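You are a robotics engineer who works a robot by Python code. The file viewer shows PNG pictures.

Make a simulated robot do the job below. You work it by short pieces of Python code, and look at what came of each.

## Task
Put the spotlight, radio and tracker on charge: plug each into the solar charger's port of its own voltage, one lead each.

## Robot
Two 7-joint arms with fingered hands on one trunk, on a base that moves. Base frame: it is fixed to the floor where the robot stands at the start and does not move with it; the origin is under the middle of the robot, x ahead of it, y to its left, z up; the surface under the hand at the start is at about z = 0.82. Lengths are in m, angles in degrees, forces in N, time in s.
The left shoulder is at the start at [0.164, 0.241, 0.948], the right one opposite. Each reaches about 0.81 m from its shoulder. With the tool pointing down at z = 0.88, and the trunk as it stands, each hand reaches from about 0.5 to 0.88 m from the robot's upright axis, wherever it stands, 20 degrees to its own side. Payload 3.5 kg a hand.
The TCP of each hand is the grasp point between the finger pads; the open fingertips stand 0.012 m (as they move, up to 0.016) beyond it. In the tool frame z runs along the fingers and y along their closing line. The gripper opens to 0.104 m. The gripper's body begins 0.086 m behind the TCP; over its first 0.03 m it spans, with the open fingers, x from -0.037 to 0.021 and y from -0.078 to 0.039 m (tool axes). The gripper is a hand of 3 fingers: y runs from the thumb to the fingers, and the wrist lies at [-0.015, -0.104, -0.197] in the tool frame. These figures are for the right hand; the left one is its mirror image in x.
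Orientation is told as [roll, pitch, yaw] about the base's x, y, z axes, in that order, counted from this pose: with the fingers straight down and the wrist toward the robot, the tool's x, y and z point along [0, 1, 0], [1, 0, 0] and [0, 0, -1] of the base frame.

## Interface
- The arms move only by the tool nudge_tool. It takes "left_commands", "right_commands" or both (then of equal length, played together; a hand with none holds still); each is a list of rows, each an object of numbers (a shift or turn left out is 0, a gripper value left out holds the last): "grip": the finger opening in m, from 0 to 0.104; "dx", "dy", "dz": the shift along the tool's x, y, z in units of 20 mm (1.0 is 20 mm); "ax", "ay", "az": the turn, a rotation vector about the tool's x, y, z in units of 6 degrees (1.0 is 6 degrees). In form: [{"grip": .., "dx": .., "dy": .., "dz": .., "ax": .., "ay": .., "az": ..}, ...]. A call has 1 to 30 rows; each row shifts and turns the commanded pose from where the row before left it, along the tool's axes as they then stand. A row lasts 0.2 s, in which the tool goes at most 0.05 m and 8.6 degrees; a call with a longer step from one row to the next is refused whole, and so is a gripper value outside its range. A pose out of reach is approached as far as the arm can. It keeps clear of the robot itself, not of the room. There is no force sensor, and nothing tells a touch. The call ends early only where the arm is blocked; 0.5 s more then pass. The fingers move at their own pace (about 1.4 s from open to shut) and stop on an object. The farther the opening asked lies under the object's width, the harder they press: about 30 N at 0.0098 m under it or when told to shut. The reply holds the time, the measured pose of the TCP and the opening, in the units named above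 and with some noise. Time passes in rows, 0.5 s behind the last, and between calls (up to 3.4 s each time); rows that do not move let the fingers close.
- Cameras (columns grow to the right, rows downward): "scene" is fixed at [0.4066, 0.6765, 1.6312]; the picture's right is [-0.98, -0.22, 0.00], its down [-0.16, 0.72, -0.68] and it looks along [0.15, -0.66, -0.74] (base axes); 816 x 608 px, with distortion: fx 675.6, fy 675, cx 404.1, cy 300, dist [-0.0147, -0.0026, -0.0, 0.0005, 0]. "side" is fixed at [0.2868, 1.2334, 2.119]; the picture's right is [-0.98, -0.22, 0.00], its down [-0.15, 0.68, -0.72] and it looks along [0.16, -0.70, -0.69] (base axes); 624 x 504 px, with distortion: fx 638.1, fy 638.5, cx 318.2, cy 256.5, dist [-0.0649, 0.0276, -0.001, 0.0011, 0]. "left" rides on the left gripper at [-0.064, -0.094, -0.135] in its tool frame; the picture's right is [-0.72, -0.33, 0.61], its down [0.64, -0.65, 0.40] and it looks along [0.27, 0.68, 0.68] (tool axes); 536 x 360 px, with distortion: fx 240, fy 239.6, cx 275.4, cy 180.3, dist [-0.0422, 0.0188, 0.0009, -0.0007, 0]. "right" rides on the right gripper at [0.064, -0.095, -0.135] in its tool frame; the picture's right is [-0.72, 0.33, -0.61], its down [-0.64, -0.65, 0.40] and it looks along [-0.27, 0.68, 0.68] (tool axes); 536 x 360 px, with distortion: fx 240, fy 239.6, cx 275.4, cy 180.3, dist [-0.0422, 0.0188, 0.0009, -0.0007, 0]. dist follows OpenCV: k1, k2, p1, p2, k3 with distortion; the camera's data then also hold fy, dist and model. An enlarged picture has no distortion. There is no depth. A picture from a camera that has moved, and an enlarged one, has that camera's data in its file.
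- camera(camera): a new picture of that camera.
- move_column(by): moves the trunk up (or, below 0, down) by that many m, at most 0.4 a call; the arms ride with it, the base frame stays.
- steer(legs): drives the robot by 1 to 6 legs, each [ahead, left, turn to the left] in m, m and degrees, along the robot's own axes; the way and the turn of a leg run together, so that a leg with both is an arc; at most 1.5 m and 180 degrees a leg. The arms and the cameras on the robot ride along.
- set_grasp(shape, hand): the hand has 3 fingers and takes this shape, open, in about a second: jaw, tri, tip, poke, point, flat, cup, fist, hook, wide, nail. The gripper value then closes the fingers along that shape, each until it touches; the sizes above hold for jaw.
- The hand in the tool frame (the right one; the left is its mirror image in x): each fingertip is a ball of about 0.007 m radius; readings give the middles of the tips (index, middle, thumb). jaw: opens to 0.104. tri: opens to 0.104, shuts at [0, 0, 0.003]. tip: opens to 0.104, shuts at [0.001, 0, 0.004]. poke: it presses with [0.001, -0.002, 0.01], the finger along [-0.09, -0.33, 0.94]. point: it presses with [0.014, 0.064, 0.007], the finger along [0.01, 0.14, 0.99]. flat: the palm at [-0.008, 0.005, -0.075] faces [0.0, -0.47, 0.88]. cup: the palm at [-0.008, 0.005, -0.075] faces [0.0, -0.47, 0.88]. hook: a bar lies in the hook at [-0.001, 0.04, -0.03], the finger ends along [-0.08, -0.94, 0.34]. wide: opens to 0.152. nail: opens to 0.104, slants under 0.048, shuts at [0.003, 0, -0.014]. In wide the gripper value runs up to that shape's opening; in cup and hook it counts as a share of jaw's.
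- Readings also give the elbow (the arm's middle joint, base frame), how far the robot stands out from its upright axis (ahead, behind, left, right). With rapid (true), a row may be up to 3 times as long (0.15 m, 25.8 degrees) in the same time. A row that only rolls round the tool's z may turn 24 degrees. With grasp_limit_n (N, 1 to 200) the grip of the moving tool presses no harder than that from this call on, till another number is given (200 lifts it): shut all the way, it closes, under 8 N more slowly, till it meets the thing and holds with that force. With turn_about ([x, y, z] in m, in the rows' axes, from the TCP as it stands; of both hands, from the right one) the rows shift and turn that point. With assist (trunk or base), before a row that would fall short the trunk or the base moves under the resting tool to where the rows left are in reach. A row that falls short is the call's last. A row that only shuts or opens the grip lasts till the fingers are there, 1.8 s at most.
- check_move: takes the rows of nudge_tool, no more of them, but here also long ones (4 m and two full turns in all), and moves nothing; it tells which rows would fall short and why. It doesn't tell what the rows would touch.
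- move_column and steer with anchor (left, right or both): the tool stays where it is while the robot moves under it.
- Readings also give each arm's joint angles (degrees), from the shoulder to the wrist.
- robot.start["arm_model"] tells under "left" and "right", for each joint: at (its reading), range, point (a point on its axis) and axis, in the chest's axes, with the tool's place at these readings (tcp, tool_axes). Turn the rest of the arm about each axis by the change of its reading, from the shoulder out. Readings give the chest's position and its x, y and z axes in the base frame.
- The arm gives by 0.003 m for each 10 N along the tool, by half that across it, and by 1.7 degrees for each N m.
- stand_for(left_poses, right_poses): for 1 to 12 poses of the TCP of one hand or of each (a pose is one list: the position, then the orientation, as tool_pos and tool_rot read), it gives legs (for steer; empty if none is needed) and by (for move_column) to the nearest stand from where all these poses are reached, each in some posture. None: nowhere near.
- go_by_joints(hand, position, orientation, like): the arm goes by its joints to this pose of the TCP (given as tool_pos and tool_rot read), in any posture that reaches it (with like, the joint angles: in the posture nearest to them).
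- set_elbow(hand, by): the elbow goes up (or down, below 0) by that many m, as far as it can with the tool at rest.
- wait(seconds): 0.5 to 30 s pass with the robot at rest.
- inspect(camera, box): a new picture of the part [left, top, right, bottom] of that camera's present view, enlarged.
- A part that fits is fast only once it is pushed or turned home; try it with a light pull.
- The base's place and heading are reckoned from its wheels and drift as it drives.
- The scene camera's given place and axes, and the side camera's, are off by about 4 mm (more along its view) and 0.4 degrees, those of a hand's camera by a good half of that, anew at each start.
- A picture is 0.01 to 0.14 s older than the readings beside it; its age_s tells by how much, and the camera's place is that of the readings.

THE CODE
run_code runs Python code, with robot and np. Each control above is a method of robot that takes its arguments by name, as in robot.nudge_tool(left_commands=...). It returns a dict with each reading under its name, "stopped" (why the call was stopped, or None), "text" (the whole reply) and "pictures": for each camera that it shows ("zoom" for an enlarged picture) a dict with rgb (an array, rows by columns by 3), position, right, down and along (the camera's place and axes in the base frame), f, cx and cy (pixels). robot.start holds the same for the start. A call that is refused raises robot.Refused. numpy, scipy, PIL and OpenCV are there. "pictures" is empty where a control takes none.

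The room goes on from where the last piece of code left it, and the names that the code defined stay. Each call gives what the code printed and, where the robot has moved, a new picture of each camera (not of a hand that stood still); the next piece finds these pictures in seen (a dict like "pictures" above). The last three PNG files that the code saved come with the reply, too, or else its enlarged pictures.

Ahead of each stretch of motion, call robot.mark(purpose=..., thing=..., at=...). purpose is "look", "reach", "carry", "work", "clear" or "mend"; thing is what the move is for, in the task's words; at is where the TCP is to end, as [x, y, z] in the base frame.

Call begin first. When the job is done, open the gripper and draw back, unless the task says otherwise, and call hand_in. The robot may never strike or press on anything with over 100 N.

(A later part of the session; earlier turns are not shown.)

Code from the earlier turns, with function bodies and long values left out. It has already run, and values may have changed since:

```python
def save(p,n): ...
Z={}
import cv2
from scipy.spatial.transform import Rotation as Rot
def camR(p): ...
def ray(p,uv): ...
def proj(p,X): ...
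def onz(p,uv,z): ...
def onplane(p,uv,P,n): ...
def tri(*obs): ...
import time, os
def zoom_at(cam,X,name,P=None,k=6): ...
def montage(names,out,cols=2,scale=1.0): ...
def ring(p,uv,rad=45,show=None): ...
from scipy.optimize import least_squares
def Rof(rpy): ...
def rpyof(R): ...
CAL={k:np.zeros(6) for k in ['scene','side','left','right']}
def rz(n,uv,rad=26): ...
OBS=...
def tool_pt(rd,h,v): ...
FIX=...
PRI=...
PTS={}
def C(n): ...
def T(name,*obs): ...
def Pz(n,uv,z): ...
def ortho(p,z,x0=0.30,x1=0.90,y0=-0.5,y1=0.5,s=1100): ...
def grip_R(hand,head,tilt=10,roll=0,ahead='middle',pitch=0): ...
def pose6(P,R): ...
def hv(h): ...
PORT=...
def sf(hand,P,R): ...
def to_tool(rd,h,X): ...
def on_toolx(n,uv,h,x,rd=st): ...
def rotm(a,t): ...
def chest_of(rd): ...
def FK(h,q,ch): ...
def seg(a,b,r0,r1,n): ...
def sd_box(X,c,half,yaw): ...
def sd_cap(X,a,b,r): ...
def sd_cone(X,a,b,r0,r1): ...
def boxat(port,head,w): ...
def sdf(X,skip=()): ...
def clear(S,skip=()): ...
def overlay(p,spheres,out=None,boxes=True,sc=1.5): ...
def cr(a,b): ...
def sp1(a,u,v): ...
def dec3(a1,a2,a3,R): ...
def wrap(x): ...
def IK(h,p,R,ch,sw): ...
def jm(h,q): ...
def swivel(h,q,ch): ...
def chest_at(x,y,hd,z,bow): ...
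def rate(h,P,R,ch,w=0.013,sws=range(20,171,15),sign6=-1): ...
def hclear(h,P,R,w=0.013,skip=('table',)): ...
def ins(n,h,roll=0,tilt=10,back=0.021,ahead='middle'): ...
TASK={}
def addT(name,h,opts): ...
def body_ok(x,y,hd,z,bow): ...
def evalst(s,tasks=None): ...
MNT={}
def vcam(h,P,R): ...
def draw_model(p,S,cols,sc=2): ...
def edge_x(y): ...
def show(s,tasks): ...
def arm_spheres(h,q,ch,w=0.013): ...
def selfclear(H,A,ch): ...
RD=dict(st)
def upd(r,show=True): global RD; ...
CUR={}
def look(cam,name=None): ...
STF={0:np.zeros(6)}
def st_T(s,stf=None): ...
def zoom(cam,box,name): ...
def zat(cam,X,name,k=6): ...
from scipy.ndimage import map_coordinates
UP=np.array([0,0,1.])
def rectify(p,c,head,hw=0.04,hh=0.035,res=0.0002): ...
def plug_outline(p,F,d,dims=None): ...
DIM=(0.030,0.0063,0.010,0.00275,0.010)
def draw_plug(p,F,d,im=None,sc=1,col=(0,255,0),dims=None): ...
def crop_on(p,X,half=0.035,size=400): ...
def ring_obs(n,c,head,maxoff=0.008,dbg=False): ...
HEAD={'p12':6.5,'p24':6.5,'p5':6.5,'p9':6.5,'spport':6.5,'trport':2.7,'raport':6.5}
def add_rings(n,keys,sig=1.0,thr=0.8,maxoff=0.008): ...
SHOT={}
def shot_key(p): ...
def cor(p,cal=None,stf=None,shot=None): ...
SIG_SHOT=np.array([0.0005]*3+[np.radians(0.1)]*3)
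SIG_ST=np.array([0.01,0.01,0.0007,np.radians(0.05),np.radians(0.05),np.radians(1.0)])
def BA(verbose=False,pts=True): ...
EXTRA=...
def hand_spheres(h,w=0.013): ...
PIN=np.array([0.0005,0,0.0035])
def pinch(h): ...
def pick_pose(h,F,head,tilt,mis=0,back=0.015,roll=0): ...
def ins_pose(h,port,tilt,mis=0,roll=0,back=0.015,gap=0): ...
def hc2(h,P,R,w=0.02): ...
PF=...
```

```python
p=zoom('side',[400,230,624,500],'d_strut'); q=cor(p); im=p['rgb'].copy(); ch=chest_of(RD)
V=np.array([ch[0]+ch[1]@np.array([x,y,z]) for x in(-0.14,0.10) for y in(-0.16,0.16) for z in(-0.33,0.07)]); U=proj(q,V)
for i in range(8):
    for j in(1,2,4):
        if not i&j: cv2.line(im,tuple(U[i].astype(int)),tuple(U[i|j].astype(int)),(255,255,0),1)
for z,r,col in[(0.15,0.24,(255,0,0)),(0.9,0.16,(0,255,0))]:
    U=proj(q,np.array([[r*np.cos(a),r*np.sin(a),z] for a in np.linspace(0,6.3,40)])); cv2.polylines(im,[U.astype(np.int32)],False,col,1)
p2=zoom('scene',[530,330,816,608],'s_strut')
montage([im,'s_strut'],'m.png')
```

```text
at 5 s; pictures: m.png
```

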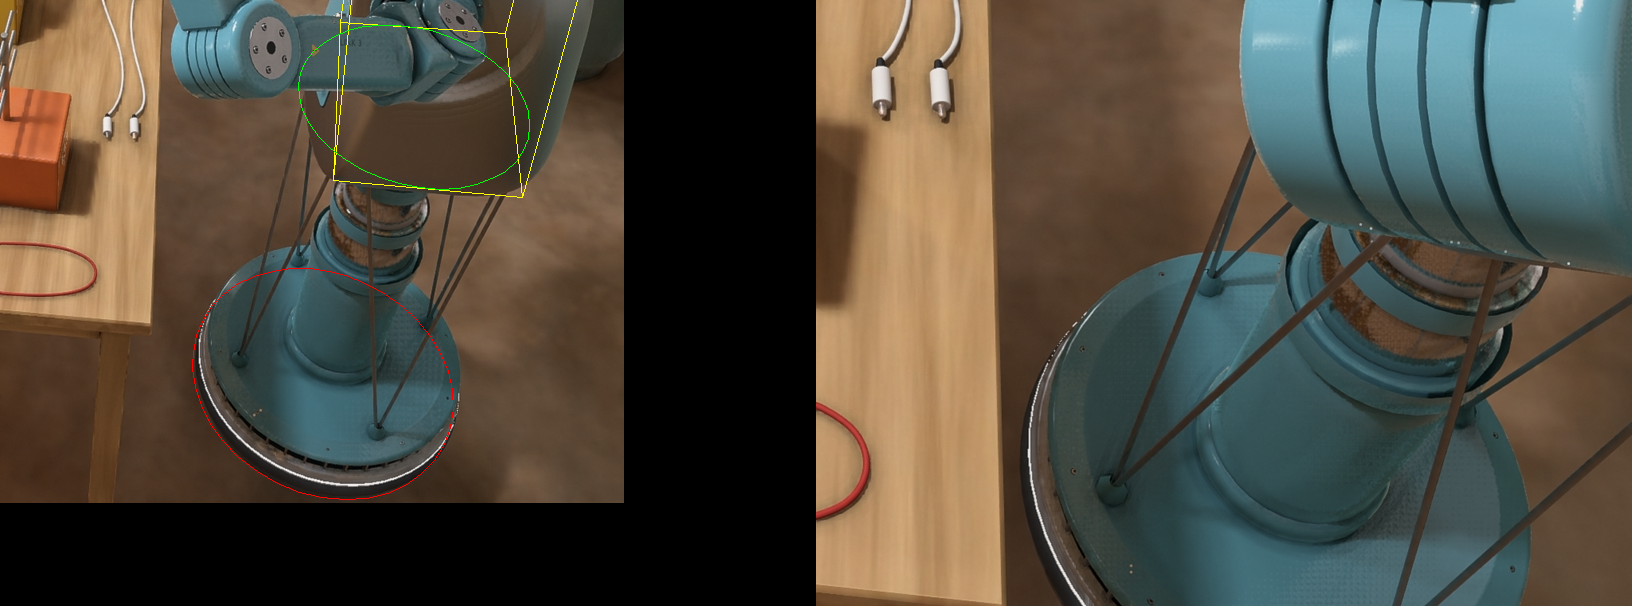

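```python
def chest_at(x,y,hd,z=1.2266,bow=6.43):
    Rz=rotm(UP,np.radians(hd)); Ry=rotm(np.array([0,1.,0]),np.radians(bow))
    return np.array([x,y,z])+Rz@np.array([0.39*np.sin(np.radians(bow)),0,0]),Rz@Ry
for k,pk in[('12','p12'),('5','p5'),('9','p9'),('spot','spport'),('tr','trport')]: PORT[k]=(PTS[pk],PORT[k][1])
TASK.clear(); h='right'
for n in('red1','red2'): addT(n,h,[pick_pose(h,*PF[n],18)])
addT('12',h,[ins_pose(h,'12',18,0,r) for r in(0,15)]); addT('spot',h,[ins_pose(h,'spot',18,0,r) for r in(0,20,40,55)])
for n in('bl1','bl2'): addT(n,h,[pick_pose(h,*PF[n],14,19)])
addT('9',h,[ins_pose(h,'9',14,17,r,0.018) for r in(45,52)]); addT('radio',h,[ins_pose(h,'radio',14,17,r,0.018) for r in(0,20,40)])
for n in('wh1','wh2'): addT(n,h,[pick_pose(h,*PF[n],20)])
addT('5',h,[ins_pose(h,'5',20,0,r) for r in(32,45)]); addT('tr',h,[ins_pose(h,'tr',20,0,r) for r in(0,20,40)])
t=time.time()
for y in(0.05,0,-0.05,-0.1,-0.15,-0.2,-0.25,-0.3):
    for hd in(30,40,50,60,70,80):
        show((edge_x(y)-0.22,y,hd,1.2266,6.43),list(TASK))
```

```text
:2/64/11/e104 wh1:0/33/6/e138 wh2:-- 5:0/69/17/e127 tr:2/10/11/e133
[ 0.139  0.    80.     1.227] 0.059 red1:0/46/45/e99 red2:0/66/51/e93 12:0/62/20/e124 spot:0/18/5/e116 bl1:-- bl2:0/13/14/e30 9:0/73/24/e117 radio:2/60/10/e94 wh1:0/35/5/e139 wh2:-- 5:0/71/16/e128 tr:2/9/3/e141
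[ 0.144 -0.05  30.     1.227] 0.059 red1:-- red2:-- 12:0/56/10/e85 spot:0/47/12/e132 bl1:0/-9/42/e48 bl2:0/-30/19/e55 9:1/73/12/e74 radio:0/94/24/e98 wh1:0/28/11/e105 wh2:0/51/6/e112 5:0/68/10/e91 tr:0/74/27/e117
[ 0.144 -0.05  40.     1.227] 0.059 red1:0/39/23/e25 red2:-- 12:0/62/6/e97 spot:0/46/8/e136 bl1:0/-7/42/e58 bl2:0/-27/15/e64 9:1/79/7/e87 radio:1/79/22/e114 wh1:0/34/3/e115 wh2:0/41/15/e121 5:0/70/4/e102 tr:0/70/19/e125
[ 0.144 -0.05  50.     1.227] 0.059 red1:0/58/35/e56 red2:0/44/36/e39 12:0/68/5/e107 spot:0/47/7/e137 bl1:0/-13/26/e61 bl2:0/-19/11/e69 9:1/55/30/e98 radio:1/76/15/e111 wh1:0/27/11/e123 wh2:0/41/16/e128 5:0/69/6/e112 tr:2/59/14/e103
[ 0.144 -0.05  60.     1.227] 0.059 red1:0/50/37/e72 red2:0/60/59/e61 12:0/68/17/e115 spot:0/49/5/e136 bl1:0/-26/19/e59 bl2:0/-11/8/e68 9:0/74/25/e110 radio:2/67/12/e121 wh1:0/28/9/e130 wh2:0/41/9/e135 5:0/68/24/e120 tr:1/58/6/e130
[ 0.144 -0.05  70.     1.227] 0.059 red1:0/46/41/e84 red2:0/61/69/e75 12:0/66/23/e121 spot:0/37/12/e131 bl1:0/-24/5/e52 bl2:0/-1/5/e64 9:0/74/29/e115 radio:2/69/11/e115 wh1:0/30/5/e135 wh2:0/43/4/e140 5:0/68/19/e125 tr:2/53/6/e123
[ 0.144 -0.05  80.     1.227] 0.059 red1:0/45/52/e92 red2:0/61/59/e85 12:0/64/21/e123 spot:1/18/4/e139 bl1:0/-10/6/e36 bl2:0/-2/13/e53 9:0/74/27/e117 radio:1/76/9/e87 wh1:0/32/6/e138 wh2:-- 5:0/69/16/e128 tr:2/10/12/e132
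[ 0.15  -0.1   30.     1.227] 0.059 red1:-- red2:-- 12:0/52/12/e76 spot:0/46/11/e133 bl1:0/10/22/e56 bl2:0/-15/44/e60 9:0/63/13/e70 radio:0/93/28/e107 wh1:0/28/15/e96 wh2:0/52/6/e103 5:0/66/12/e82 tr:0/75/26/e106
[ 0.15  -0.1   40.     1.227] 0.059 red1:-- red2:-- 12:0/59/9/e90 spot:0/43/6/e138 bl1:0/13/25/e65 bl2:0/-12/26/e70 9:1/76/10/e79 radio:0/97/20/e107 wh1:0/32/6/e107 wh2:0/50/5/e113 5:0/70/8/e95 tr:0/72/29/e115
[ 0.15  -0.1   50.     1.227] 0.059 red1:0/50/32/e34 red2:-- 12:1/47/30/e95 spot:0/46/3/e141 bl1:0/8/27/e70 bl2:0/-15/28/e75 9:1/55/31/e92 radio:1/76/17/e121 wh1:0/26/15/e116 wh2:0/41/19/e121 5:0/52/27/e106 tr:0/60/21/e123
[ 0.15  -0.1   60.     1.227] 0.059 red1:0/54/37/e59 red2:0/58/37/e42 12:0/68/11/e110 spot:0/46/3/e141 bl1:0/-3/19/e70 bl2:0/-26/19/e77 9:0/80/15/e105 radio:0/96/13/e98 wh1:0/26/14/e124 wh2:0/41/15/e129 5:0/68/12/e115 tr:1/62/9/e120
[ 0.15  -0.1   70.     1.227] 0.059 red1:0/48/39/e74 red2:0/60/61/e63 12:0/67/27/e117 spot:0/47/6/e138 bl1:0/-17/16/e66 bl2:0/-13/7/e74 9:0/74/32/e112 radio:2/67/12/e124 wh1:0/27/12/e131 wh2:0/41/9/e135 5:0/68/23/e121 tr:1/58/4/e129
[ 0.15  -0.1   80.     1.227] 0.059 red1:0/45/49/e84 red2:0/61/69/e75 12:0/66/23/e121 spot:0/-43/4/e133 bl1:0/-26/4/e56 bl2:0/-3/5/e67 9:0/74/28/e116 radio:0/85/8/e77 wh1:0/30/7/e135 wh2:0/42/4/e140 5:0/68/18/e126 tr:2/53/3/e121
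[ 0.156 -0.15  30.     1.227] 0.059 red1:-- red2:-- 12:1/51/15/e50 spot:0/38/12/e132 bl1:0/24/23/e61 bl2:0/-1/24/e63 9:0/57/14/e58 radio:0/92/29/e115 wh1:0/27/19/e86 wh2:0/41/21/e92 5:0/60/14/e71 tr:0/71/18/e94
[ 0.156 -0.15  40.     1.227] 0.059 red1:-- red2:-- 12:0/55/11/e80 spot:0/46/6/e138 bl1:0/27/26/e71 bl2:0/4/27/e74 9:1/71/12/e69 radio:0/93/20/e116 wh1:0/26/19/e97 wh2:0/51/4/e103 5:0/68/11/e86 tr:0/76/27/e103
[ 0.156 -0.15  50.     1.227] 0.059 red1:-- red2:-- 12:0/62/7/e93 spot:2/20/3/e137 bl1:0/25/28/e76 bl2:0/3/29/e80 9:1/78/8/e83 radio:1/81/16/e128 wh1:0/34/5/e108 wh2:0/49/5/e113 5:0/69/5/e98 tr:0/72/24/e113
[ 0.156 -0.15  60.     1.227] 0.059 red1:0/54/36/e38 red2:-- 12:0/67/4/e103 spot:3/-2/9/e135 bl1:0/14/20/e78 bl2:0/-8/22/e83 9:1/57/31/e95 radio:0/95/13/e109 wh1:0/24/18/e117 wh2:0/41/22/e121 5:0/54/26/e108 tr:2/63/14/e87
[ 0.156 -0.15  70.     1.227] 0.059 red1:0/52/39/e60 red2:0/65/40/e43 12:0/68/16/e111 spot:-- bl1:0/6/16/e75 bl2:0/-17/15/e81 9:0/74/24/e107 radio:0/81/12/e101 wh1:0/25/17/e124 wh2:0/40/15/e129 5:0/68/21/e116 tr:1/62/8/e118
[ 0.156 -0.15  80.     1.227] 0.059 red1:0/47/44/e73 red2:0/71/43/e62 12:0/68/27/e117 spot:0/14/4/e140 bl1:0/-12/8/e69 bl2:0/-14/7/e77 9:0/74/31/e113 radio:0/61/12/e91 wh1:0/27/13/e131 wh2:0/41/9/e135 5:0/68/22/e122 tr:2/54/7/e110
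[ 0.162 -0.2   30.     1.227] 0.059 red1:-- red2:-- 12:0/35/14/e48 spot:0/36/15/e129 bl1:0/34/24/e63 bl2:0/10/24/e63 9:0/47/15/e40 radio:0/94/22/e121 wh1:0/27/19/e72 wh2:0/41/20/e80 5:0/53/15/e56 tr:0/66/13/e79
[ 0.162 -0.2   40.     1.227] 0.059 red1:-- red2:-- 12:1/47/31/e53 spot:0/49/5/e136 bl1:0/39/27/e74 bl2:0/16/28/e75 9:1/61/14/e54 radio:0/92/21/e123 wh1:0/25/22/e86 wh2:0/41/24/e92 5:0/63/13/e74 tr:0/80/19/e90
[ 0.162 -0.2   50.     1.227] 0.059 red1:-- red2:-- 12:0/58/10/e83 spot:1/28/3/e140 bl1:0/38/30/e80 bl2:0/17/31/e83 9:1/73/11/e72 radio:0/93/16/e122 wh1:0/21/22/e97 wh2:0/41/25/e103 5:0/69/9/e88 tr:0/74/26/e101
[ 0.162 -0.2   60.     1.227] 0.059 red1:-- red2:-- 12:0/64/4/e95 spot:2/18/5/e138 bl1:0/29/24/e83 bl2:0/13/9/e87 9:1/55/32/e86 radio:0/94/14/e118 wh1:0/35/5/e108 wh2:0/48/4/e112 5:0/53/29/e100 tr:0/69/25/e111
[ 0.162 -0.2   70.     1.227] 0.059 red1:0/55/37/e39 red2:-- 12:0/67/10/e104 spot:3/36/6/e135 bl1:0/24/15/e82 bl2:0/2/14/e87 9:0/79/16/e101 radio:0/68/13/e112 wh1:0/21/27/e117 wh2:0/30/23/e121 5:0/70/11/e109 tr:2/62/13/e85
[ 0.162 -0.2   80.     1.227] 0.059 red1:0/52/43/e59 red2:0/65/40/e42 12:0/68/24/e112 spot:-- bl1:0/10/9/e78 bl2:0/-10/7/e84 9:0/74/36/e108 radio:0/44/12/e103 wh1:0/24/18/e124 wh2:0/40/16/e128 5:0/68/28/e116 tr:1/62/5/e116
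[ 0.167 -0.25  30.     1.227] 0.059 red1:-- red2:-- 12:-- spot:0/35/20/e124 bl1:0/43/24/e63 bl2:0/17/24/e61 9:-- radio:0/95/19/e125 wh1:0/29/9/e54 wh2:0/42/15/e64 5:0/35/9/e31 tr:0/75/3/e61
[ 0.167 -0.25  40.     1.227] 0.059 red1:-- red2:-- 12:0/39/14/e51 spot:0/35/12/e132 bl1:0/48/28/e75 bl2:0/25/29/e75 9:0/51/15/e46 radio:0/94/15/e129 wh1:0/26/22/e72 wh2:0/41/22/e78 5:0/55/14/e59 tr:0/77/11/e75
[ 0.167 -0.25  50.     1.227] 0.059 red1:-- red2:-- 12:0/51/12/e70 spot:0/47/5/e139 bl1:0/49/31/e83 bl2:0/27/33/e83 9:1/65/14/e58 radio:0/93/15/e129 wh1:0/20/25/e85 wh2:0/41/27/e91 5:0/65/12/e77 tr:0/68/21/e87
[ 0.167 -0.25  60.     1.227] 0.059 red1:-- red2:-- 12:0/60/8/e85 spot:2/6/13/e131 bl1:0/42/30/e87 bl2:0/25/23/e89 9:1/75/10/e75 radio:0/93/14/e126 wh1:0/14/24/e97 wh2:0/29/27/e102 5:0/69/7/e90 tr:0/74/27/e98
[ 0.167 -0.25  70.     1.227] 0.059 red1:-- red2:-- 12:0/66/5/e96 spot:2/25/5/e139 bl1:0/38/13/e87 bl2:0/18/11/e90 9:1/56/33/e87 radio:0/60/14/e121 wh1:0/35/4/e107 wh2:0/48/3/e112 5:0/55/28/e101 tr:0/67/25/e109
[ 0.167 -0.25  80.     1.227] 0.059 red1:0/54/35/e37 red2:-- 12:0/67/14/e104 spot:3/37/9/e135 bl1:0/27/13/e85 bl2:0/6/16/e89 9:0/73/21/e101 radio:2/45/3/e141 wh1:0/21/28/e116 wh2:0/26/24/e120 5:0/68/19/e109 tr:2/62/12/e83
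[ 0.173 -0.3   30.     1.227] 0.03 red1:-- red2:-- 12:-- spot:0/34/27/e117 bl1:0/48/24/e60 bl2:0/22/24/e57 9:-- radio:2/60/17/e127 wh1:-- wh2:-- 5:-- tr:--
[ 0.173 -0.3   40.     1.227] 0.03 red1:-- red2:-- 12:-- spot:0/33/18/e126 bl1:0/54/29/e74 bl2:0/32/30/e72 9:-- radio:0/92/12/e132 wh1:0/28/13/e53 wh2:0/42/13/e61 5:0/39/15/e35 tr:0/73/5/e54
[ 0.173 -0.3   50.     1.227] 0.03 red1:-- red2:-- 12:0/41/14/e53 spot:0/33/10/e134 bl1:0/55/33/e83 bl2:0/36/34/e83 9:0/54/14/e50 radio:0/94/10/e134 wh1:0/21/25/e71 wh2:0/41/25/e77 5:0/57/14/e61 tr:0/74/16/e71
[ 0.173 -0.3   60.     1.227] 0.03 red1:-- red2:-- 12:0/53/11/e72 spot:0/44/3/e141 bl1:0/54/28/e89 bl2:0/35/37/e89 9:1/67/13/e60 radio:0/61/11/e133 wh1:0/13/27/e85 wh2:0/30/29/e90 5:0/66/10/e78 tr:0/68/29/e84
[ 0.173 -0.3   70.     1.227] 0.03 red1:-- red2:-- 12:0/61/7/e85 spot:2/19/5/e131 bl1:0/50/10/e91 bl2:0/32/7/e92 9:1/76/8/e76 radio:0/60/14/e129 wh1:0/14/29/e97 wh2:0/21/28/e101 5:0/53/31/e90 tr:0/74/28/e96
[ 0.173 -0.3   80.     1.227] 0.03 red1:-- red2:-- 12:0/66/8/e95 spot:3/38/6/e127 bl1:0/41/17/e89 bl2:0/21/15/e92 9:0/79/14/e93 radio:1/38/7/e137 wh1:0/20/30/e106 wh2:0/24/27/e111 5:0/70/13/e100 tr:0/68/26/e107
at 5 s; pictures: none, as the robot has not moved
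```

```python
for y in(0.14,0.1,0.06,0.02):
    for hd in(35,45,55,65):
        show((edge_x(y)-0.225,y,hd,1.2266,6.43),['red1','red2','12','spot'])
```

```text
[ 0.118  0.14  35.     1.227] 0.034 red1:0/51/34/e73 red2:0/59/13/e65 12:0/76/11/e105 spot:0/44/21/e111
[ 0.118  0.14  45.     1.227] 0.034 red1:0/58/36/e85 red2:0/72/35/e80 12:0/62/28/e112 spot:0/40/16/e110
[ 0.118  0.14  55.     1.227] 0.034 red1:0/54/43/e95 red2:0/73/39/e90 12:0/62/28/e116 spot:0/37/14/e105
[ 0.118  0.14  65.     1.227] 0.034 red1:0/54/42/e102 red2:0/72/46/e98 12:0/62/26/e118 spot:0/35/12/e97
[ 0.122  0.1   35.     1.227] 0.059 red1:0/51/34/e66 red2:0/48/13/e56 12:0/76/7/e104 spot:0/45/22/e118
[ 0.122  0.1   45.     1.227] 0.059 red1:0/57/35/e80 red2:0/61/60/e73 12:0/71/18/e112 spot:0/43/16/e117
[ 0.122  0.1   55.     1.227] 0.059 red1:0/51/39/e91 red2:0/72/37/e85 12:0/62/27/e117 spot:0/38/18/e113
[ 0.122  0.1   65.     1.227] 0.059 red1:0/50/45/e99 red2:0/69/47/e94 12:0/61/24/e120 spot:0/37/13/e106
[ 0.127  0.06  35.     1.227] 0.064 red1:0/50/34/e57 red2:0/31/14/e43 12:1/47/29/e100 spot:0/47/21/e123
[ 0.127  0.06  45.     1.227] 0.064 red1:0/57/35/e73 red2:0/65/35/e64 12:0/70/13/e111 spot:0/45/17/e123
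[ 0.127  0.06  55.     1.227] 0.064 red1:0/50/37/e86 red2:0/72/36/e79 12:0/63/27/e117 spot:0/40/21/e120
[ 0.127  0.06  65.     1.227] 0.064 red1:0/48/47/e95 red2:0/68/42/e89 12:0/62/23/e121 spot:0/39/14/e115
[ 0.131  0.02  35.     1.227] 0.064 red1:0/47/34/e44 red2:-- 12:0/61/4/e99 spot:0/48/16/e128
[ 0.131  0.02  45.     1.227] 0.064 red1:0/58/35/e65 red2:0/57/14/e53 12:0/69/9/e108 spot:0/47/15/e129
[ 0.131  0.02  55.     1.227] 0.064 red1:0/51/36/e79 red2:0/60/63/e71 12:0/64/20/e116 spot:0/45/14/e127
[ 0.131  0.02  65.     1.227] 0.064 red1:0/47/42/e90 red2:0/68/39/e83 12:0/63/24/e120 spot:0/42/14/e122
at 5 s; pictures: none, as the robot has not moved
```

```python
def leg_to(x,y,hd):
    x0,y0,h0=RD['robot x, y, heading']; d=rotm(UP,-np.radians(h0))@np.array([x-x0,y-y0,0]); th=np.radians(hd-h0)
    v=rotm(UP,-th/2)@d*(1 if abs(th)<1e-4 else th/2/np.sin(th/2)); return [float(v[0]),float(v[1]),float(hd-h0)]
lg=leg_to(0.124,0.085,50); print(lg)
robot.mark(purpose='reach',thing='plug of the red lead',at=[0.733,0.328,0.828])
r=upd(robot.steer(legs=[lg])); STAND=1; STF[1]=np.zeros(6)
```

```text
[0.15694268774412046, 0.02743110841170754, 50.1]
time_s: 7.8
left_tool_pos: [0.2516, 0.6054, 1.3644]
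left_tool_rot: [0.0, 0.2, 48.4]
left_gripper_width: 0.1037
left_shape: jaw
left_fingertips: [[-0.0065, 0.0579, 0.0034], [0.0111, 0.0591, 0.0045], [0.0, -0.0591, 0.0021]]
left_joint angles: [123.8, 41.5, -58.1, 88.6, 81.5, -115.3, 43.3]
left_elbow: [-0.0063, 0.5737, 1.3493]
right_tool_pos: [0.5671, 0.3819, 1.4128]
right_tool_rot: [0.1, -0.2, 48.2]
right_gripper_width: 0.1039
right_shape: tip
right_fingertips: [[0.0015, 0.0579, 0.002], [-0.0093, -0.0039, -0.047], [0.0007, -0.0598, 0.0021]]
right_joint angles: [128.7, 14.9, -57.1, 62.6, 69.7, -115.2, 41.7]
right_elbow: [0.5535, 0.1192, 1.3955]
trunk travel left (down, up): [-0.32, 0.434]
robot x, y, heading: [0.1273, 0.0887, 48.1]
stands out: [0.577, 0.24, 0.499, 0.373]
chest position: [0.1579, 0.1198, 1.225]
chest axes: [[0.6624, 0.7407, -0.1121], [-0.7454, 0.6666, -0.0002], [0.0745, 0.0837, 0.9937]]
at 8 s; pictures: scene, right, left, side
```

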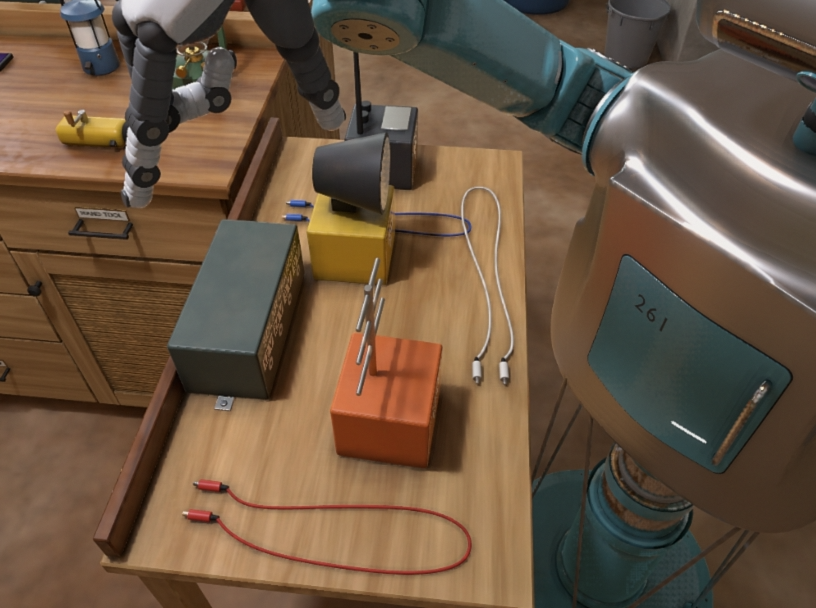

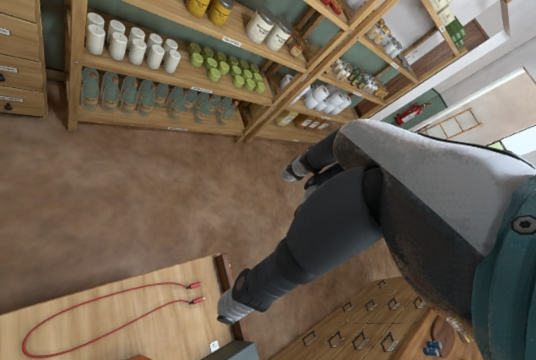

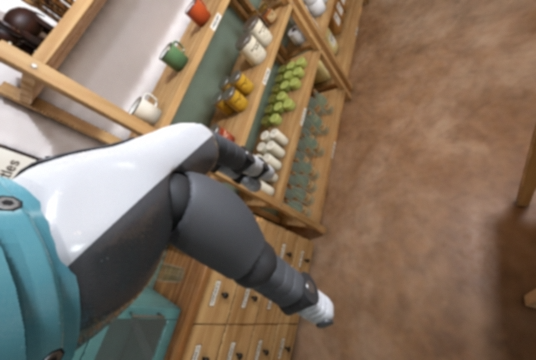

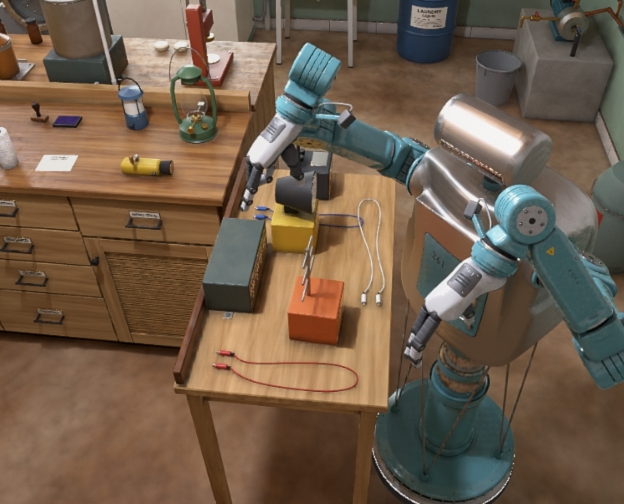

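```python
for c in('scene','side','left','right'): look(c,c+'2')
def edge_search(p,F,d,dims=None,rng=0.0012,parts=None,occ=None):
    """for every outline point, the offset (px) to the nearest strong colour edge"""
    lab=p.get('_lab')
    if lab is None: lab=p['_lab']=cv2.GaussianBlur(cv2.cvtColor(p['rgb'].astype(np.float32)/255,cv2.COLOR_RGB2Lab),(0,0),0.8)
    out=[]; O=plug_outline(p,F,d,dims); h,w=lab.shape[:2]
    U=proj(p,[o[0] for o in O]); U2=proj(p,[o[0]+o[1]*1e-3 for o in O]); 
    for i,(X,n,k) in enumerate(O):
        if parts and k not in parts: continue
        if occ is not None and occ(p['position'],X): continue
        uv=U[i]; nn=U2[i]-uv
        if k in('body','pin'):
            t=proj(p,X+d*1e-3)-uv; t/=np.linalg.norm(t); nn=nn-t*(t@nn)
        elif k in('front','rear'):
            c=F if k=='front' else F-d*(dims or DIM)[0]; t=proj(p,X+cr(d,X-c)*0.1)-uv; t/=np.linalg.norm(t); nn=nn-t*(t@nn)
        if np.linalg.norm(nn)<1e-6: continue
        nn/=np.linalg.norm(nn); ppm=p['f']/((X-p['position'])@p['along']); R_=max(rng*ppm,3)
        s=np.arange(-R_,R_+0.01,0.25); tt=np.array([-nn[1],nn[0]]); v=0
        if not(R_<uv[0]<w-R_ and R_<uv[1]<h-R_): continue
        for a in(-1,0,1):
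            P=uv+s[:,None]*nn+a*tt; v=v+np.array([map_coordinates(lab[...,c],[P[:,1],P[:,0]],order=1) for c in range(3)]).T/3
        g=np.linalg.norm(np.gradient(v,axis=0)*np.array([0.7,1.3,1.0]),axis=1)*4; g=np.convolve(g,np.hanning(7)/3,'same'); gw=g*np.exp(-0.5*(s/R_)**2); j=int(gw.argmax())
        if 1<j<len(s)-2 and g[j]>1.2: out.append((i,uv+s[j]*nn,nn,ppm,k))
    return out
def dirv(a): return np.array([np.cos(a[1])*np.cos(a[0]),np.cos(a[1])*np.sin(a[0]),np.sin(a[1])])
def fit_plug(ps,F,d,fitdims=False,prior=None,rngs=(0.002,0.0012,0.0007),occ=None,parts=None,shift=None):
    """ps: corrected pictures. shift: sigma (m) of a free 2D shift for each picture"""
    d=np.array(d,float)/np.linalg.norm(d); e1=cr(d,UP if abs(d[2])<0.9 else np.array([1.,0,0])); e1/=np.linalg.norm(e1); e2=cr(e1,d); d0=d.copy()
    x=np.r_[F,0,0,DIM[:4],np.zeros(2*len(ps))]
    def un(x): dd=d0+x[3]*e1+x[4]*e2; return x[:3],dd/np.linalg.norm(dd),(tuple(x[5:9])+(0.01,) if fitdims else DIM)
    def sh(p,x,j):
        if not shift: return p
        q=dict(p); q['position']=p['position']+x[9+2*j]*p['right']+x[10+2*j]*p['down']; return q
    for rg in rngs:
        for p in ps: edge_search(p,*un(x)[:2],parts=('tip',))
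        E=[edge_search(sh(p,x,j),*un(x),rng=rg,parts=parts[j] if parts else None,occ=occ) for j,p in enumerate(ps)]
        def res(x):
            F_,d_,dm=un(x); r=[(x[5:9]-np.array(DIM[:4]))/(0.002 if fitdims else 1e-5),x[9:]/(shift or 1e-5)]
            for j,(p,e) in enumerate(zip(ps,E)):
                if not e: continue
                q=sh(p,x,j); O=plug_outline(q,F_,d_,dm); U=np.atleast_2d(proj(q,[O[i[0]][0] for i in e]))
                r.append(np.array([(U[m]-i[1])@i[2]/i[3]/0.00015 for m,i in enumerate(e)]))
            if prior: r.append(np.atleast_1d(prior(F_,d_)))
            return np.concatenate(r)
        s=least_squares(res,x,x_scale=np.r_[[.001]*3,.03,.03,[.001]*(4+2*len(ps))],loss='cauchy',f_scale=1.5,max_nfev=15); x=s.x
    sd=np.sqrt(np.diag(np.linalg.pinv(s.jac.T@s.jac))); F_,d_,dm=un(x)
    print('F',F_,'sd',np.round(sd[:3]*1000,2),'head %.1f pitch %.1f'%(np.degrees(np.arctan2(d_[1],d_[0])),np.degrees(np.arcsin(d_[2]))),'sd',np.round(np.degrees(sd[3:5]),1),'n',[len(e) for e in E], np.array(dm)*1000 if fitdims else '', np.round(x[9:]*1000,1) if shift else '')
    return F_,d_,dm,[sh(p,x,j) for j,p in enumerate(ps)]
def show_fit(ps,F,d,out='fit.png',cols=3,half=0.03,size=400):
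    montage([draw_plug(crop_on(p,F-0.011*d,half,size),F,d) for p in ps],out,cols=cols)
DIM=(0.0272,0.0063,0.010,0.00275,0.010)
ps=[C(n) for n in('s_red','d_red','r_red','r1red','l_red6','l1red')]
F,d,dm,qs=fit_plug(ps,PTS['red1tip']-0.00725*hv(6.5),hv(6.5),fitdims=True,shift=0.0005)
DIM=dm; show_fit(qs,F,d)
ps=[C(n) for n in('s1wh','d1wh','l1wh')]
Fw,dw,dmw,qs=fit_plug(ps,PTS['wh1tip']-0.00725*hv(100),hv(100),fitdims=True,shift=0.0005); show_fit(qs,Fw,dw,'fit2.png')
zat('right',[0.735,0.35,0.824],'r2red'); zat('right',PTS['bolt'],'r2bolt'); zat('scene',tool_pt(RD,'right',[0,0.058,0.0]),'s2i'); zat('scene',tool_pt(RD,'right',[0,-0.058,0.0]),'s2t'); zat('side',tool_pt(RD,'left',[0,0,0.0]),'d2l')
ims=[]
for n,X in[('r2red',[PTS['red1tip'],PTS['red2tip']]),('r2bolt',[PTS['bolt']]),('s2i',[tool_pt(RD,'right',RD['right_fingertips'][0])]),('s2t',[tool_pt(RD,'right',RD['right_fingertips'][2])])]:
    im=Z[n]['rgb'].copy()
    for x in X: uv=proj(C(n),x); cv2.drawMarker(im,(int(uv[0]),int(uv[1])),(0,255,0),cv2.MARKER_CROSS,12); print(n,uv)
    ims.append(im)
montage(ims,'m.png')
```

```text
F [0.7498 0.3307 0.8241] sd [0.29 0.22 0.38] head 5.2 pitch -0.4 sd [0.1 0.1] n [48, 48, 48, 49, 49, 49] [27.8996  6.3957  9.3193  2.6355 10.    ] [-0.4  0.1  0.3  0.1  0.2 -0.1 -0.2  0.  -0.1 -0.1 -0.   0.2]
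F [0.4228 0.0871 0.8251] sd [0.32 0.6  1.06] head 100.9 pitch -0.3 sd [0.1 0.5] n [49, 49, 49] [27.7902  6.4559  9.2044  2.3896 10.    ] [ 0.3  0.1  0.2 -0.3 -0.1 -0.1]
r2red [316.7485 206.4818]
r2red [298.9766 120.4059]
r2bolt [269.268  245.8203]
s2i [422.2488 330.8227]
s2t [429.5697 321.1943]
at 8 s; pictures: fit.png, fit2.png, m.png
```

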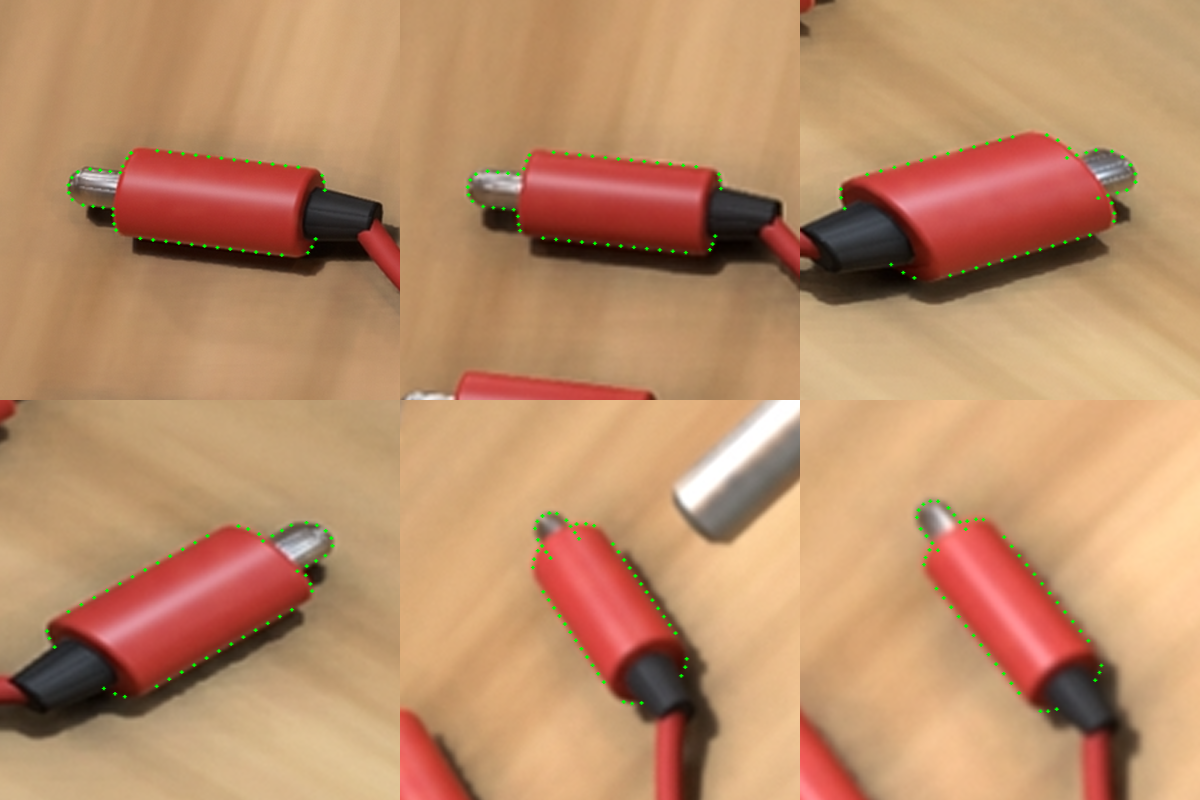

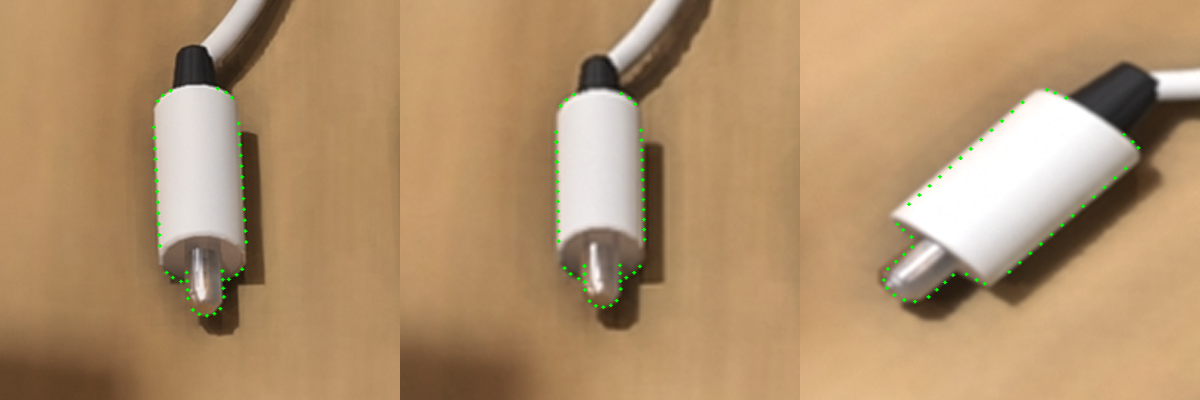

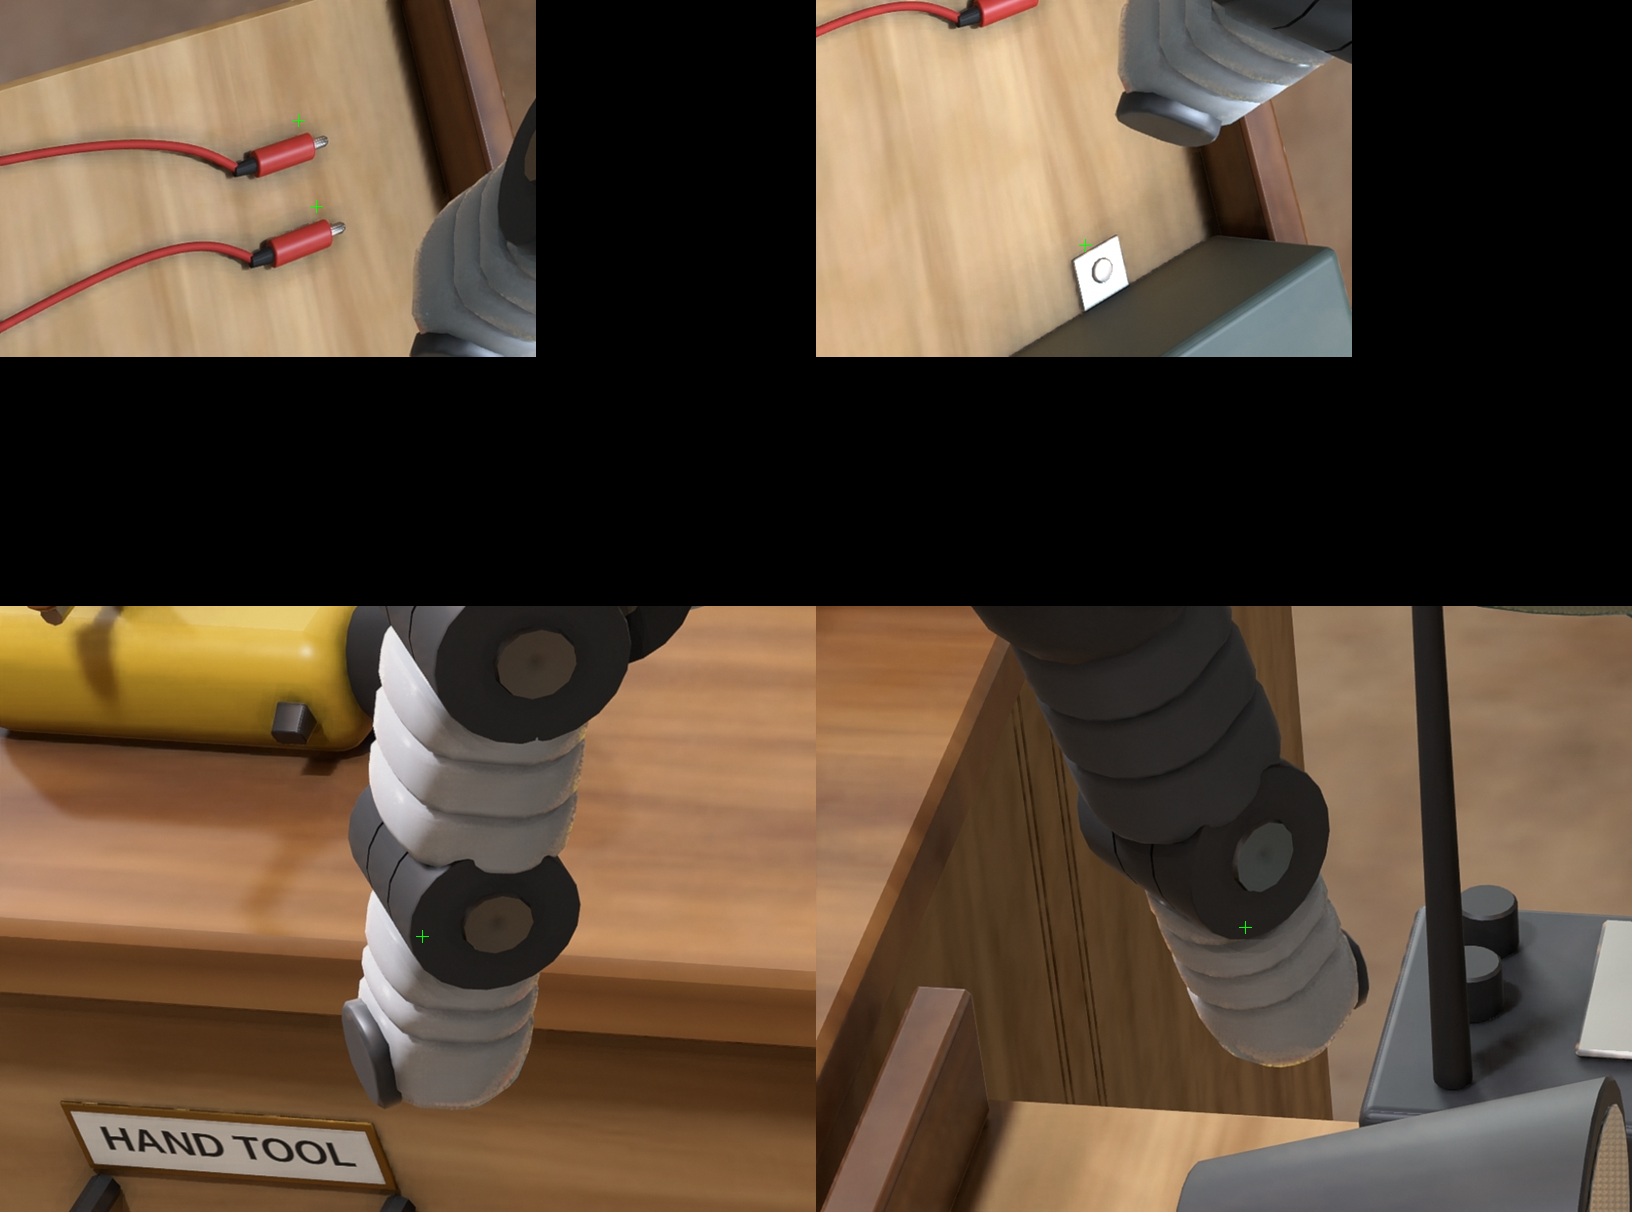

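```python
DIM=(0.028,0.0064,0.0093,0.0026,0.010)
OBS['red1tip']+=[('r2red',(337.5,228.5),1.5)]; OBS['red2tip']+=[('r2red',(321,141.5),1.5)]; OBS['bolt']+=[('r2bolt',(286,269.5),1.5)]
FIX+=[('s2i',(447,426),tool_pt(RD,'right',RD['right_fingertips'][0]),0.0012,1),('s2t',(457,388),tool_pt(RD,'right',RD['right_fingertips'][2]),0.0012,1)]
BA()
# ---- motion tools: world <-> reported frame, smooth rows
def w2r(P,R): Q,t=st_T(STAND); return Q.T@(np.array(P)-t),Q.T@R
def r2w(P,R): Q,t=st_T(STAND); return Q@np.array(P)+t,Q@R
def meas(h): return np.array(RD[h+'_tool_pos']),Rof(RD[h+'_tool_rot'])
def chest_w(): c=chest_of(RD); return r2w(*c)
from scipy.interpolate import CubicSpline, PchipInterpolator
def make_path(way,vmax=0.04,wmax=7.5,nmin=2,ease=True):
    """way: list of (P,R); returns poses for rows (first excluded), eased at both ends"""
    P=np.array([w[0] for w in way]); R0_=way[0][1]; V=[np.zeros(3)]
    for w in way[1:]: V.append(Rot.from_matrix(w[1]@R0_.T).as_rotvec())
    V=np.array(V); seg_=np.maximum(np.linalg.norm(np.diff(P,axis=0),axis=1)/vmax,np.degrees(np.linalg.norm(np.diff(V,axis=0),axis=1))/wmax)+1e-6
    s=np.r_[0,np.cumsum(seg_)]; sp=PchipInterpolator(s,np.c_[P,V]) if len(way)>2 else (lambda u:np.array([np.interp(u,s,c) for c in np.c_[P,V].T]).T)
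    u=np.linspace(0,s[-1],400); Y=sp(u); dl=np.maximum(np.linalg.norm(np.diff(Y[:,:3],axis=0),axis=1)/vmax,np.degrees(np.linalg.norm(np.diff(Y[:,3:],axis=0),axis=1))/wmax); L=np.r_[0,np.cumsum(dl+1e-9)]
    n=max(nmin,int(np.ceil(L[-1]+(2 if ease else 0)))); k=np.arange(n)+0.5
    v=np.minimum(1,np.minimum(k/2.0,(n-k)/2.5)) if ease else np.ones(n)
    while v.sum()<L[-1]: n+=1; k=np.arange(n)+0.5; v=np.minimum(1,np.minimum(k/2.0,(n-k)/2.5))
    Y=sp(np.interp(np.cumsum(v)/v.sum()*L[-1],L,u))
    return [(y[:3],Rot.from_rotvec(y[3:]).as_matrix()@R0_) for y in Y]
def rows_of(start,poses,grip=None):
    rows=[]; P,R=start
    for i,(P2,R2) in enumerate(poses):
        d=R.T@(P2-P)/0.02; a=np.degrees(Rot.from_matrix(R.T@R2).as_rotvec())/6
        rows.append(dict(zip(('dx','dy','dz','ax','ay','az'),[round(float(v),5) for v in np.r_[d,a]]))); P,R=P2,R2
    if grip is not None:
        for i,g in grip.items(): rows[i]['grip']=g
    return rows
def path_report(h,poses_w,w=0.026,sws=(45,60,75,90,105,120),every=1,skip=('table',)):
    ch=chest_w()
    for i,(P,R) in list(enumerate(poses_w))[::-1][::every][::-1]:
        s=''
        for sw in sws:
            qs=[q for q in IK(h,P,R,ch,sw) if q[5]<0 and q[1]<100]
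            if qs:
                q=qs[0]; H,A=arm_spheres(h,q,ch,w); s+=' | %d: c%.0f s%.0f j%.0f'%(sw,clear(A)[0]*1000,selfclear(H,A,ch)*1000,jm(h,q))
            else: s+=' | --'
        print(i,P,'hand %.0f %s'%(hclear(h,P,R,w,skip)[0]*1000,hclear(h,P,R,w,skip)[1]),s)
PF['red1']=(fit_plug([C(n) for n in('s_red','d_red','r_red','r1red','l1red','r2red')],[0.7498,0.3307,0.8241],hv(5.2),shift=0.0005)[0],5.2)
G1=pick_pose('right',*PF['red1'],18,back=0.016); start=r2w(*meas('right'))
H1=(G1[0]+np.array([0,0,0.045]),G1[1])
poses=make_path([start,H1]); path_report('right',poses,every=2)
rows=rows_of(start,poses,{0:0.028}); print(len(rows)); print(robot.check_move(right_commands=rows)['text']); Pr,Rr=w2r(*H1); print([Pr+Rr@np.array(t) for t in RD['right_fingertips']], swivel('right',RD['right_joint angles'],chest_of(RD)))
```

```text
scene [ 2.04 -1.34  1.8  -0.29  0.14 -0.01] sd [1.42 1.24 1.8  0.08 0.1  0.11]
side [-0.01  0.53  0.86 -0.24 -0.18  0.17] sd [2.29 2.23 3.54 0.08 0.08 0.12]
left [-0.36 -0.27 -0.88 -0.07  0.06 -0.22] sd [1.5  0.96 1.15 0.12 0.12 0.1 ]
right [ 0.43  0.91 -0.35 -0.17 -0.02  0.07] sd [1.31 1.48 1.56 0.13 0.13 0.1 ]
stand 1 [-2.53 10.64 -0.11 -0.01  0.01  0.77] sd [2.49 1.55 0.67 0.05 0.05 0.32]
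shot left [0.371 0.189 1.23 ] [ 0.21 -0.05  0.01 -0.05 -0.04  0.05]
shot left [0.374 0.19  1.5  ] [-0.21  0.05  0.03  0.01  0.05 -0.01]
shot right [ 0.414 -0.064  1.547] [ 0.01 -0.05 -0.37 -0.05  0.05 -0.01]
shot right [ 0.414 -0.066  1.276] [ 0.07 -0.07  0.4   0.03 -0.08 -0.02]
shot right [0.456 0.355 1.548] [-0.12 -0.04 -0.03 -0.02  0.06  0.  ]
p12 [0.7127 0.1498 0.8603] [1.1 1.4 1.7]
p24 [0.7197 0.0879 0.8603] [1.1 1.4 1.7]
p5 [0.7267 0.0261 0.8603] [1.1 1.5 1.7]
p9 [ 0.7337 -0.0356  0.8602] [1.1 1.6 1.7]
red1tip [0.756  0.3314 0.8241] [1.4 1.4 1.9]
red2tip [0.7526 0.3725 0.8241] [1.4 1.4 1.9]
wh1tip [0.4222 0.0931 0.8242] [0.9 1.4 1.9]
mast [0.5528 0.1827 1.0876] [0.8 1.3 1.4]
antL1 [0.5505 0.2372 1.0786] [0.9 1.2 1.5]
antL2 [0.5492 0.2476 1.0339] [0.8 1.2 1.5]
antL3 [0.5485 0.2574 0.9889] [0.9 1.2 1.6]
bolt [0.7687 0.2053 0.823 ] [1.5 1.5 2.2]
spport [ 0.604  -0.1351  0.8603] [1.  1.7 1.7]
trport [0.47   0.1794 0.8603] [0.9 1.2 1.7]
bl1tip [ 0.8241 -0.2331  0.8241] [1.6 2.3 2. ]
bl2tip [ 0.8186 -0.1938  0.8241] [1.6 2.2 2. ]
cost 14.727837753311906 117
('wh1tip', 'd_ant', array([-0.02,  0.64]))
('bolt', 'd_ch', array([-0.02,  0.64]))
('red1tip', 'l1red', array([-0.81, -0.62]))
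('red2tip', 'l1red', array([-0.97, -0.26]))
('spport', 's_far', array([ 1.59, -0.6 ]))
('fix', 's_rh', array([0.4 , 0.94]))
('fix', 's_rh', array([-0.76,  0.73]))
('fix', 's_lh', array([ 0.5 , -1.43]))
('fix', 's_lh', array([ 0.4 , -1.26]))
('fix', 'd_rh', array([-0.82,  0.87]))
('fix', 'd_rh', array([-1.12,  0.58]))
('fix', 'd_ant', array([ 0.1 , -1.05]))
('fix', 'd_ant', array([ 0.85, -0.62]))
('fix', 's2t', array([ 0.76, -0.11]))
F [0.7501 0.3312 0.8245] sd [0.25 0.22 0.37] head 5.2 pitch -0.3 sd [0.1 0.1] n [48, 49, 48, 48, 49, 48]  [-0.6  0.1  0.1  0.3  0.4  0.  -0.   0.  -0.1  0.1 -0.2 -0.1]
0 [0.5625 0.3911 1.4035] hand 339 a1  | 45: c186 s164 j-11 | 60: c195 s173 j-4 | 75: c206 s181 j3 | 90: c217 s183 j12 | 105: c226 s174 j20 | 120: c231 s160 j16
2 [0.5831 0.3837 1.3397] hand 278 a1  | 45: c146 s187 j-9 | 60: c165 s197 j-1 | 75: c187 s204 j9 | 90: c206 s209 j19 | 105: c220 s211 j26 | 120: c229 s193 j16
4 [0.6066 0.3753 1.2668] hand 214 a1  | 45: c102 s214 j-4 | 60: c133 s223 j6 | 75: c166 s228 j17 | 90: c194 s228 j28 | 105: c214 s228 j29 | 120: c227 s219 j17
6 [0.6301 0.3668 1.1938] hand 162 a1  | 45: c63 s229 j4 | 60: c111 s240 j14 | 75: c150 s240 j26 | 90: c182 s240 j38 | 105: c207 s239 j34 | 120: c222 s232 j18
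8 [0.6536 0.3584 1.1209] hand 132 a1  | 45: c48 s234 j14 | 60: c98 s242 j24 | 75: c134 s242 j35 | 90: c164 s242 j36 | 105: c181 s242 j32 | 120: c182 s238 j12
10 [0.6771 0.3499 1.048 ] hand 74 a1  | 45: c42 s230 j24 | 60: c55 s256 j34 | 75: c88 s259 j36 | 90: c120 s259 j36 | 105: c120 s259 j30 | 120: c120 s249 j9
12 [0.7006 0.3415 0.9751] hand 20 a1  | 45: c8 s221 j35 | 60: c14 s251 j41 | 75: c46 s271 j41 | 90: c81 s279 j41 | 105: c82 s274 j32 | 120: c81 s258 j10
14 [0.7241 0.3331 0.9021] hand 47 a2  | 45: c-5 s210 j47 | 60: c-13 s241 j49 | 75: c15 s263 j49 | 90: c58 s275 j49 | 105: c78 s275 j37 | 120: c76 s265 j14
16 [0.7335 0.3297 0.873 ] hand 55 tr  | 45: c-4 s205 j51 | 60: c-18 s236 j54 | 75: c6 s258 j54 | 90: c46 s271 j54 | 105: c87 s273 j40 | 120: c85 s265 j17
17
every row is in reach
right fingertips at the last pose, as now bent (base frame): [[0.736, 0.375, 0.871], [0.735, 0.313, 0.92], [0.746, 0.257, 0.871]]
[array([0.735 , 0.3749, 0.8708]), array([0.7349, 0.3129, 0.9208]), array([0.7449, 0.2576, 0.871 ])] 69.37344328724664
at 8 s; pictures: scene, side
```

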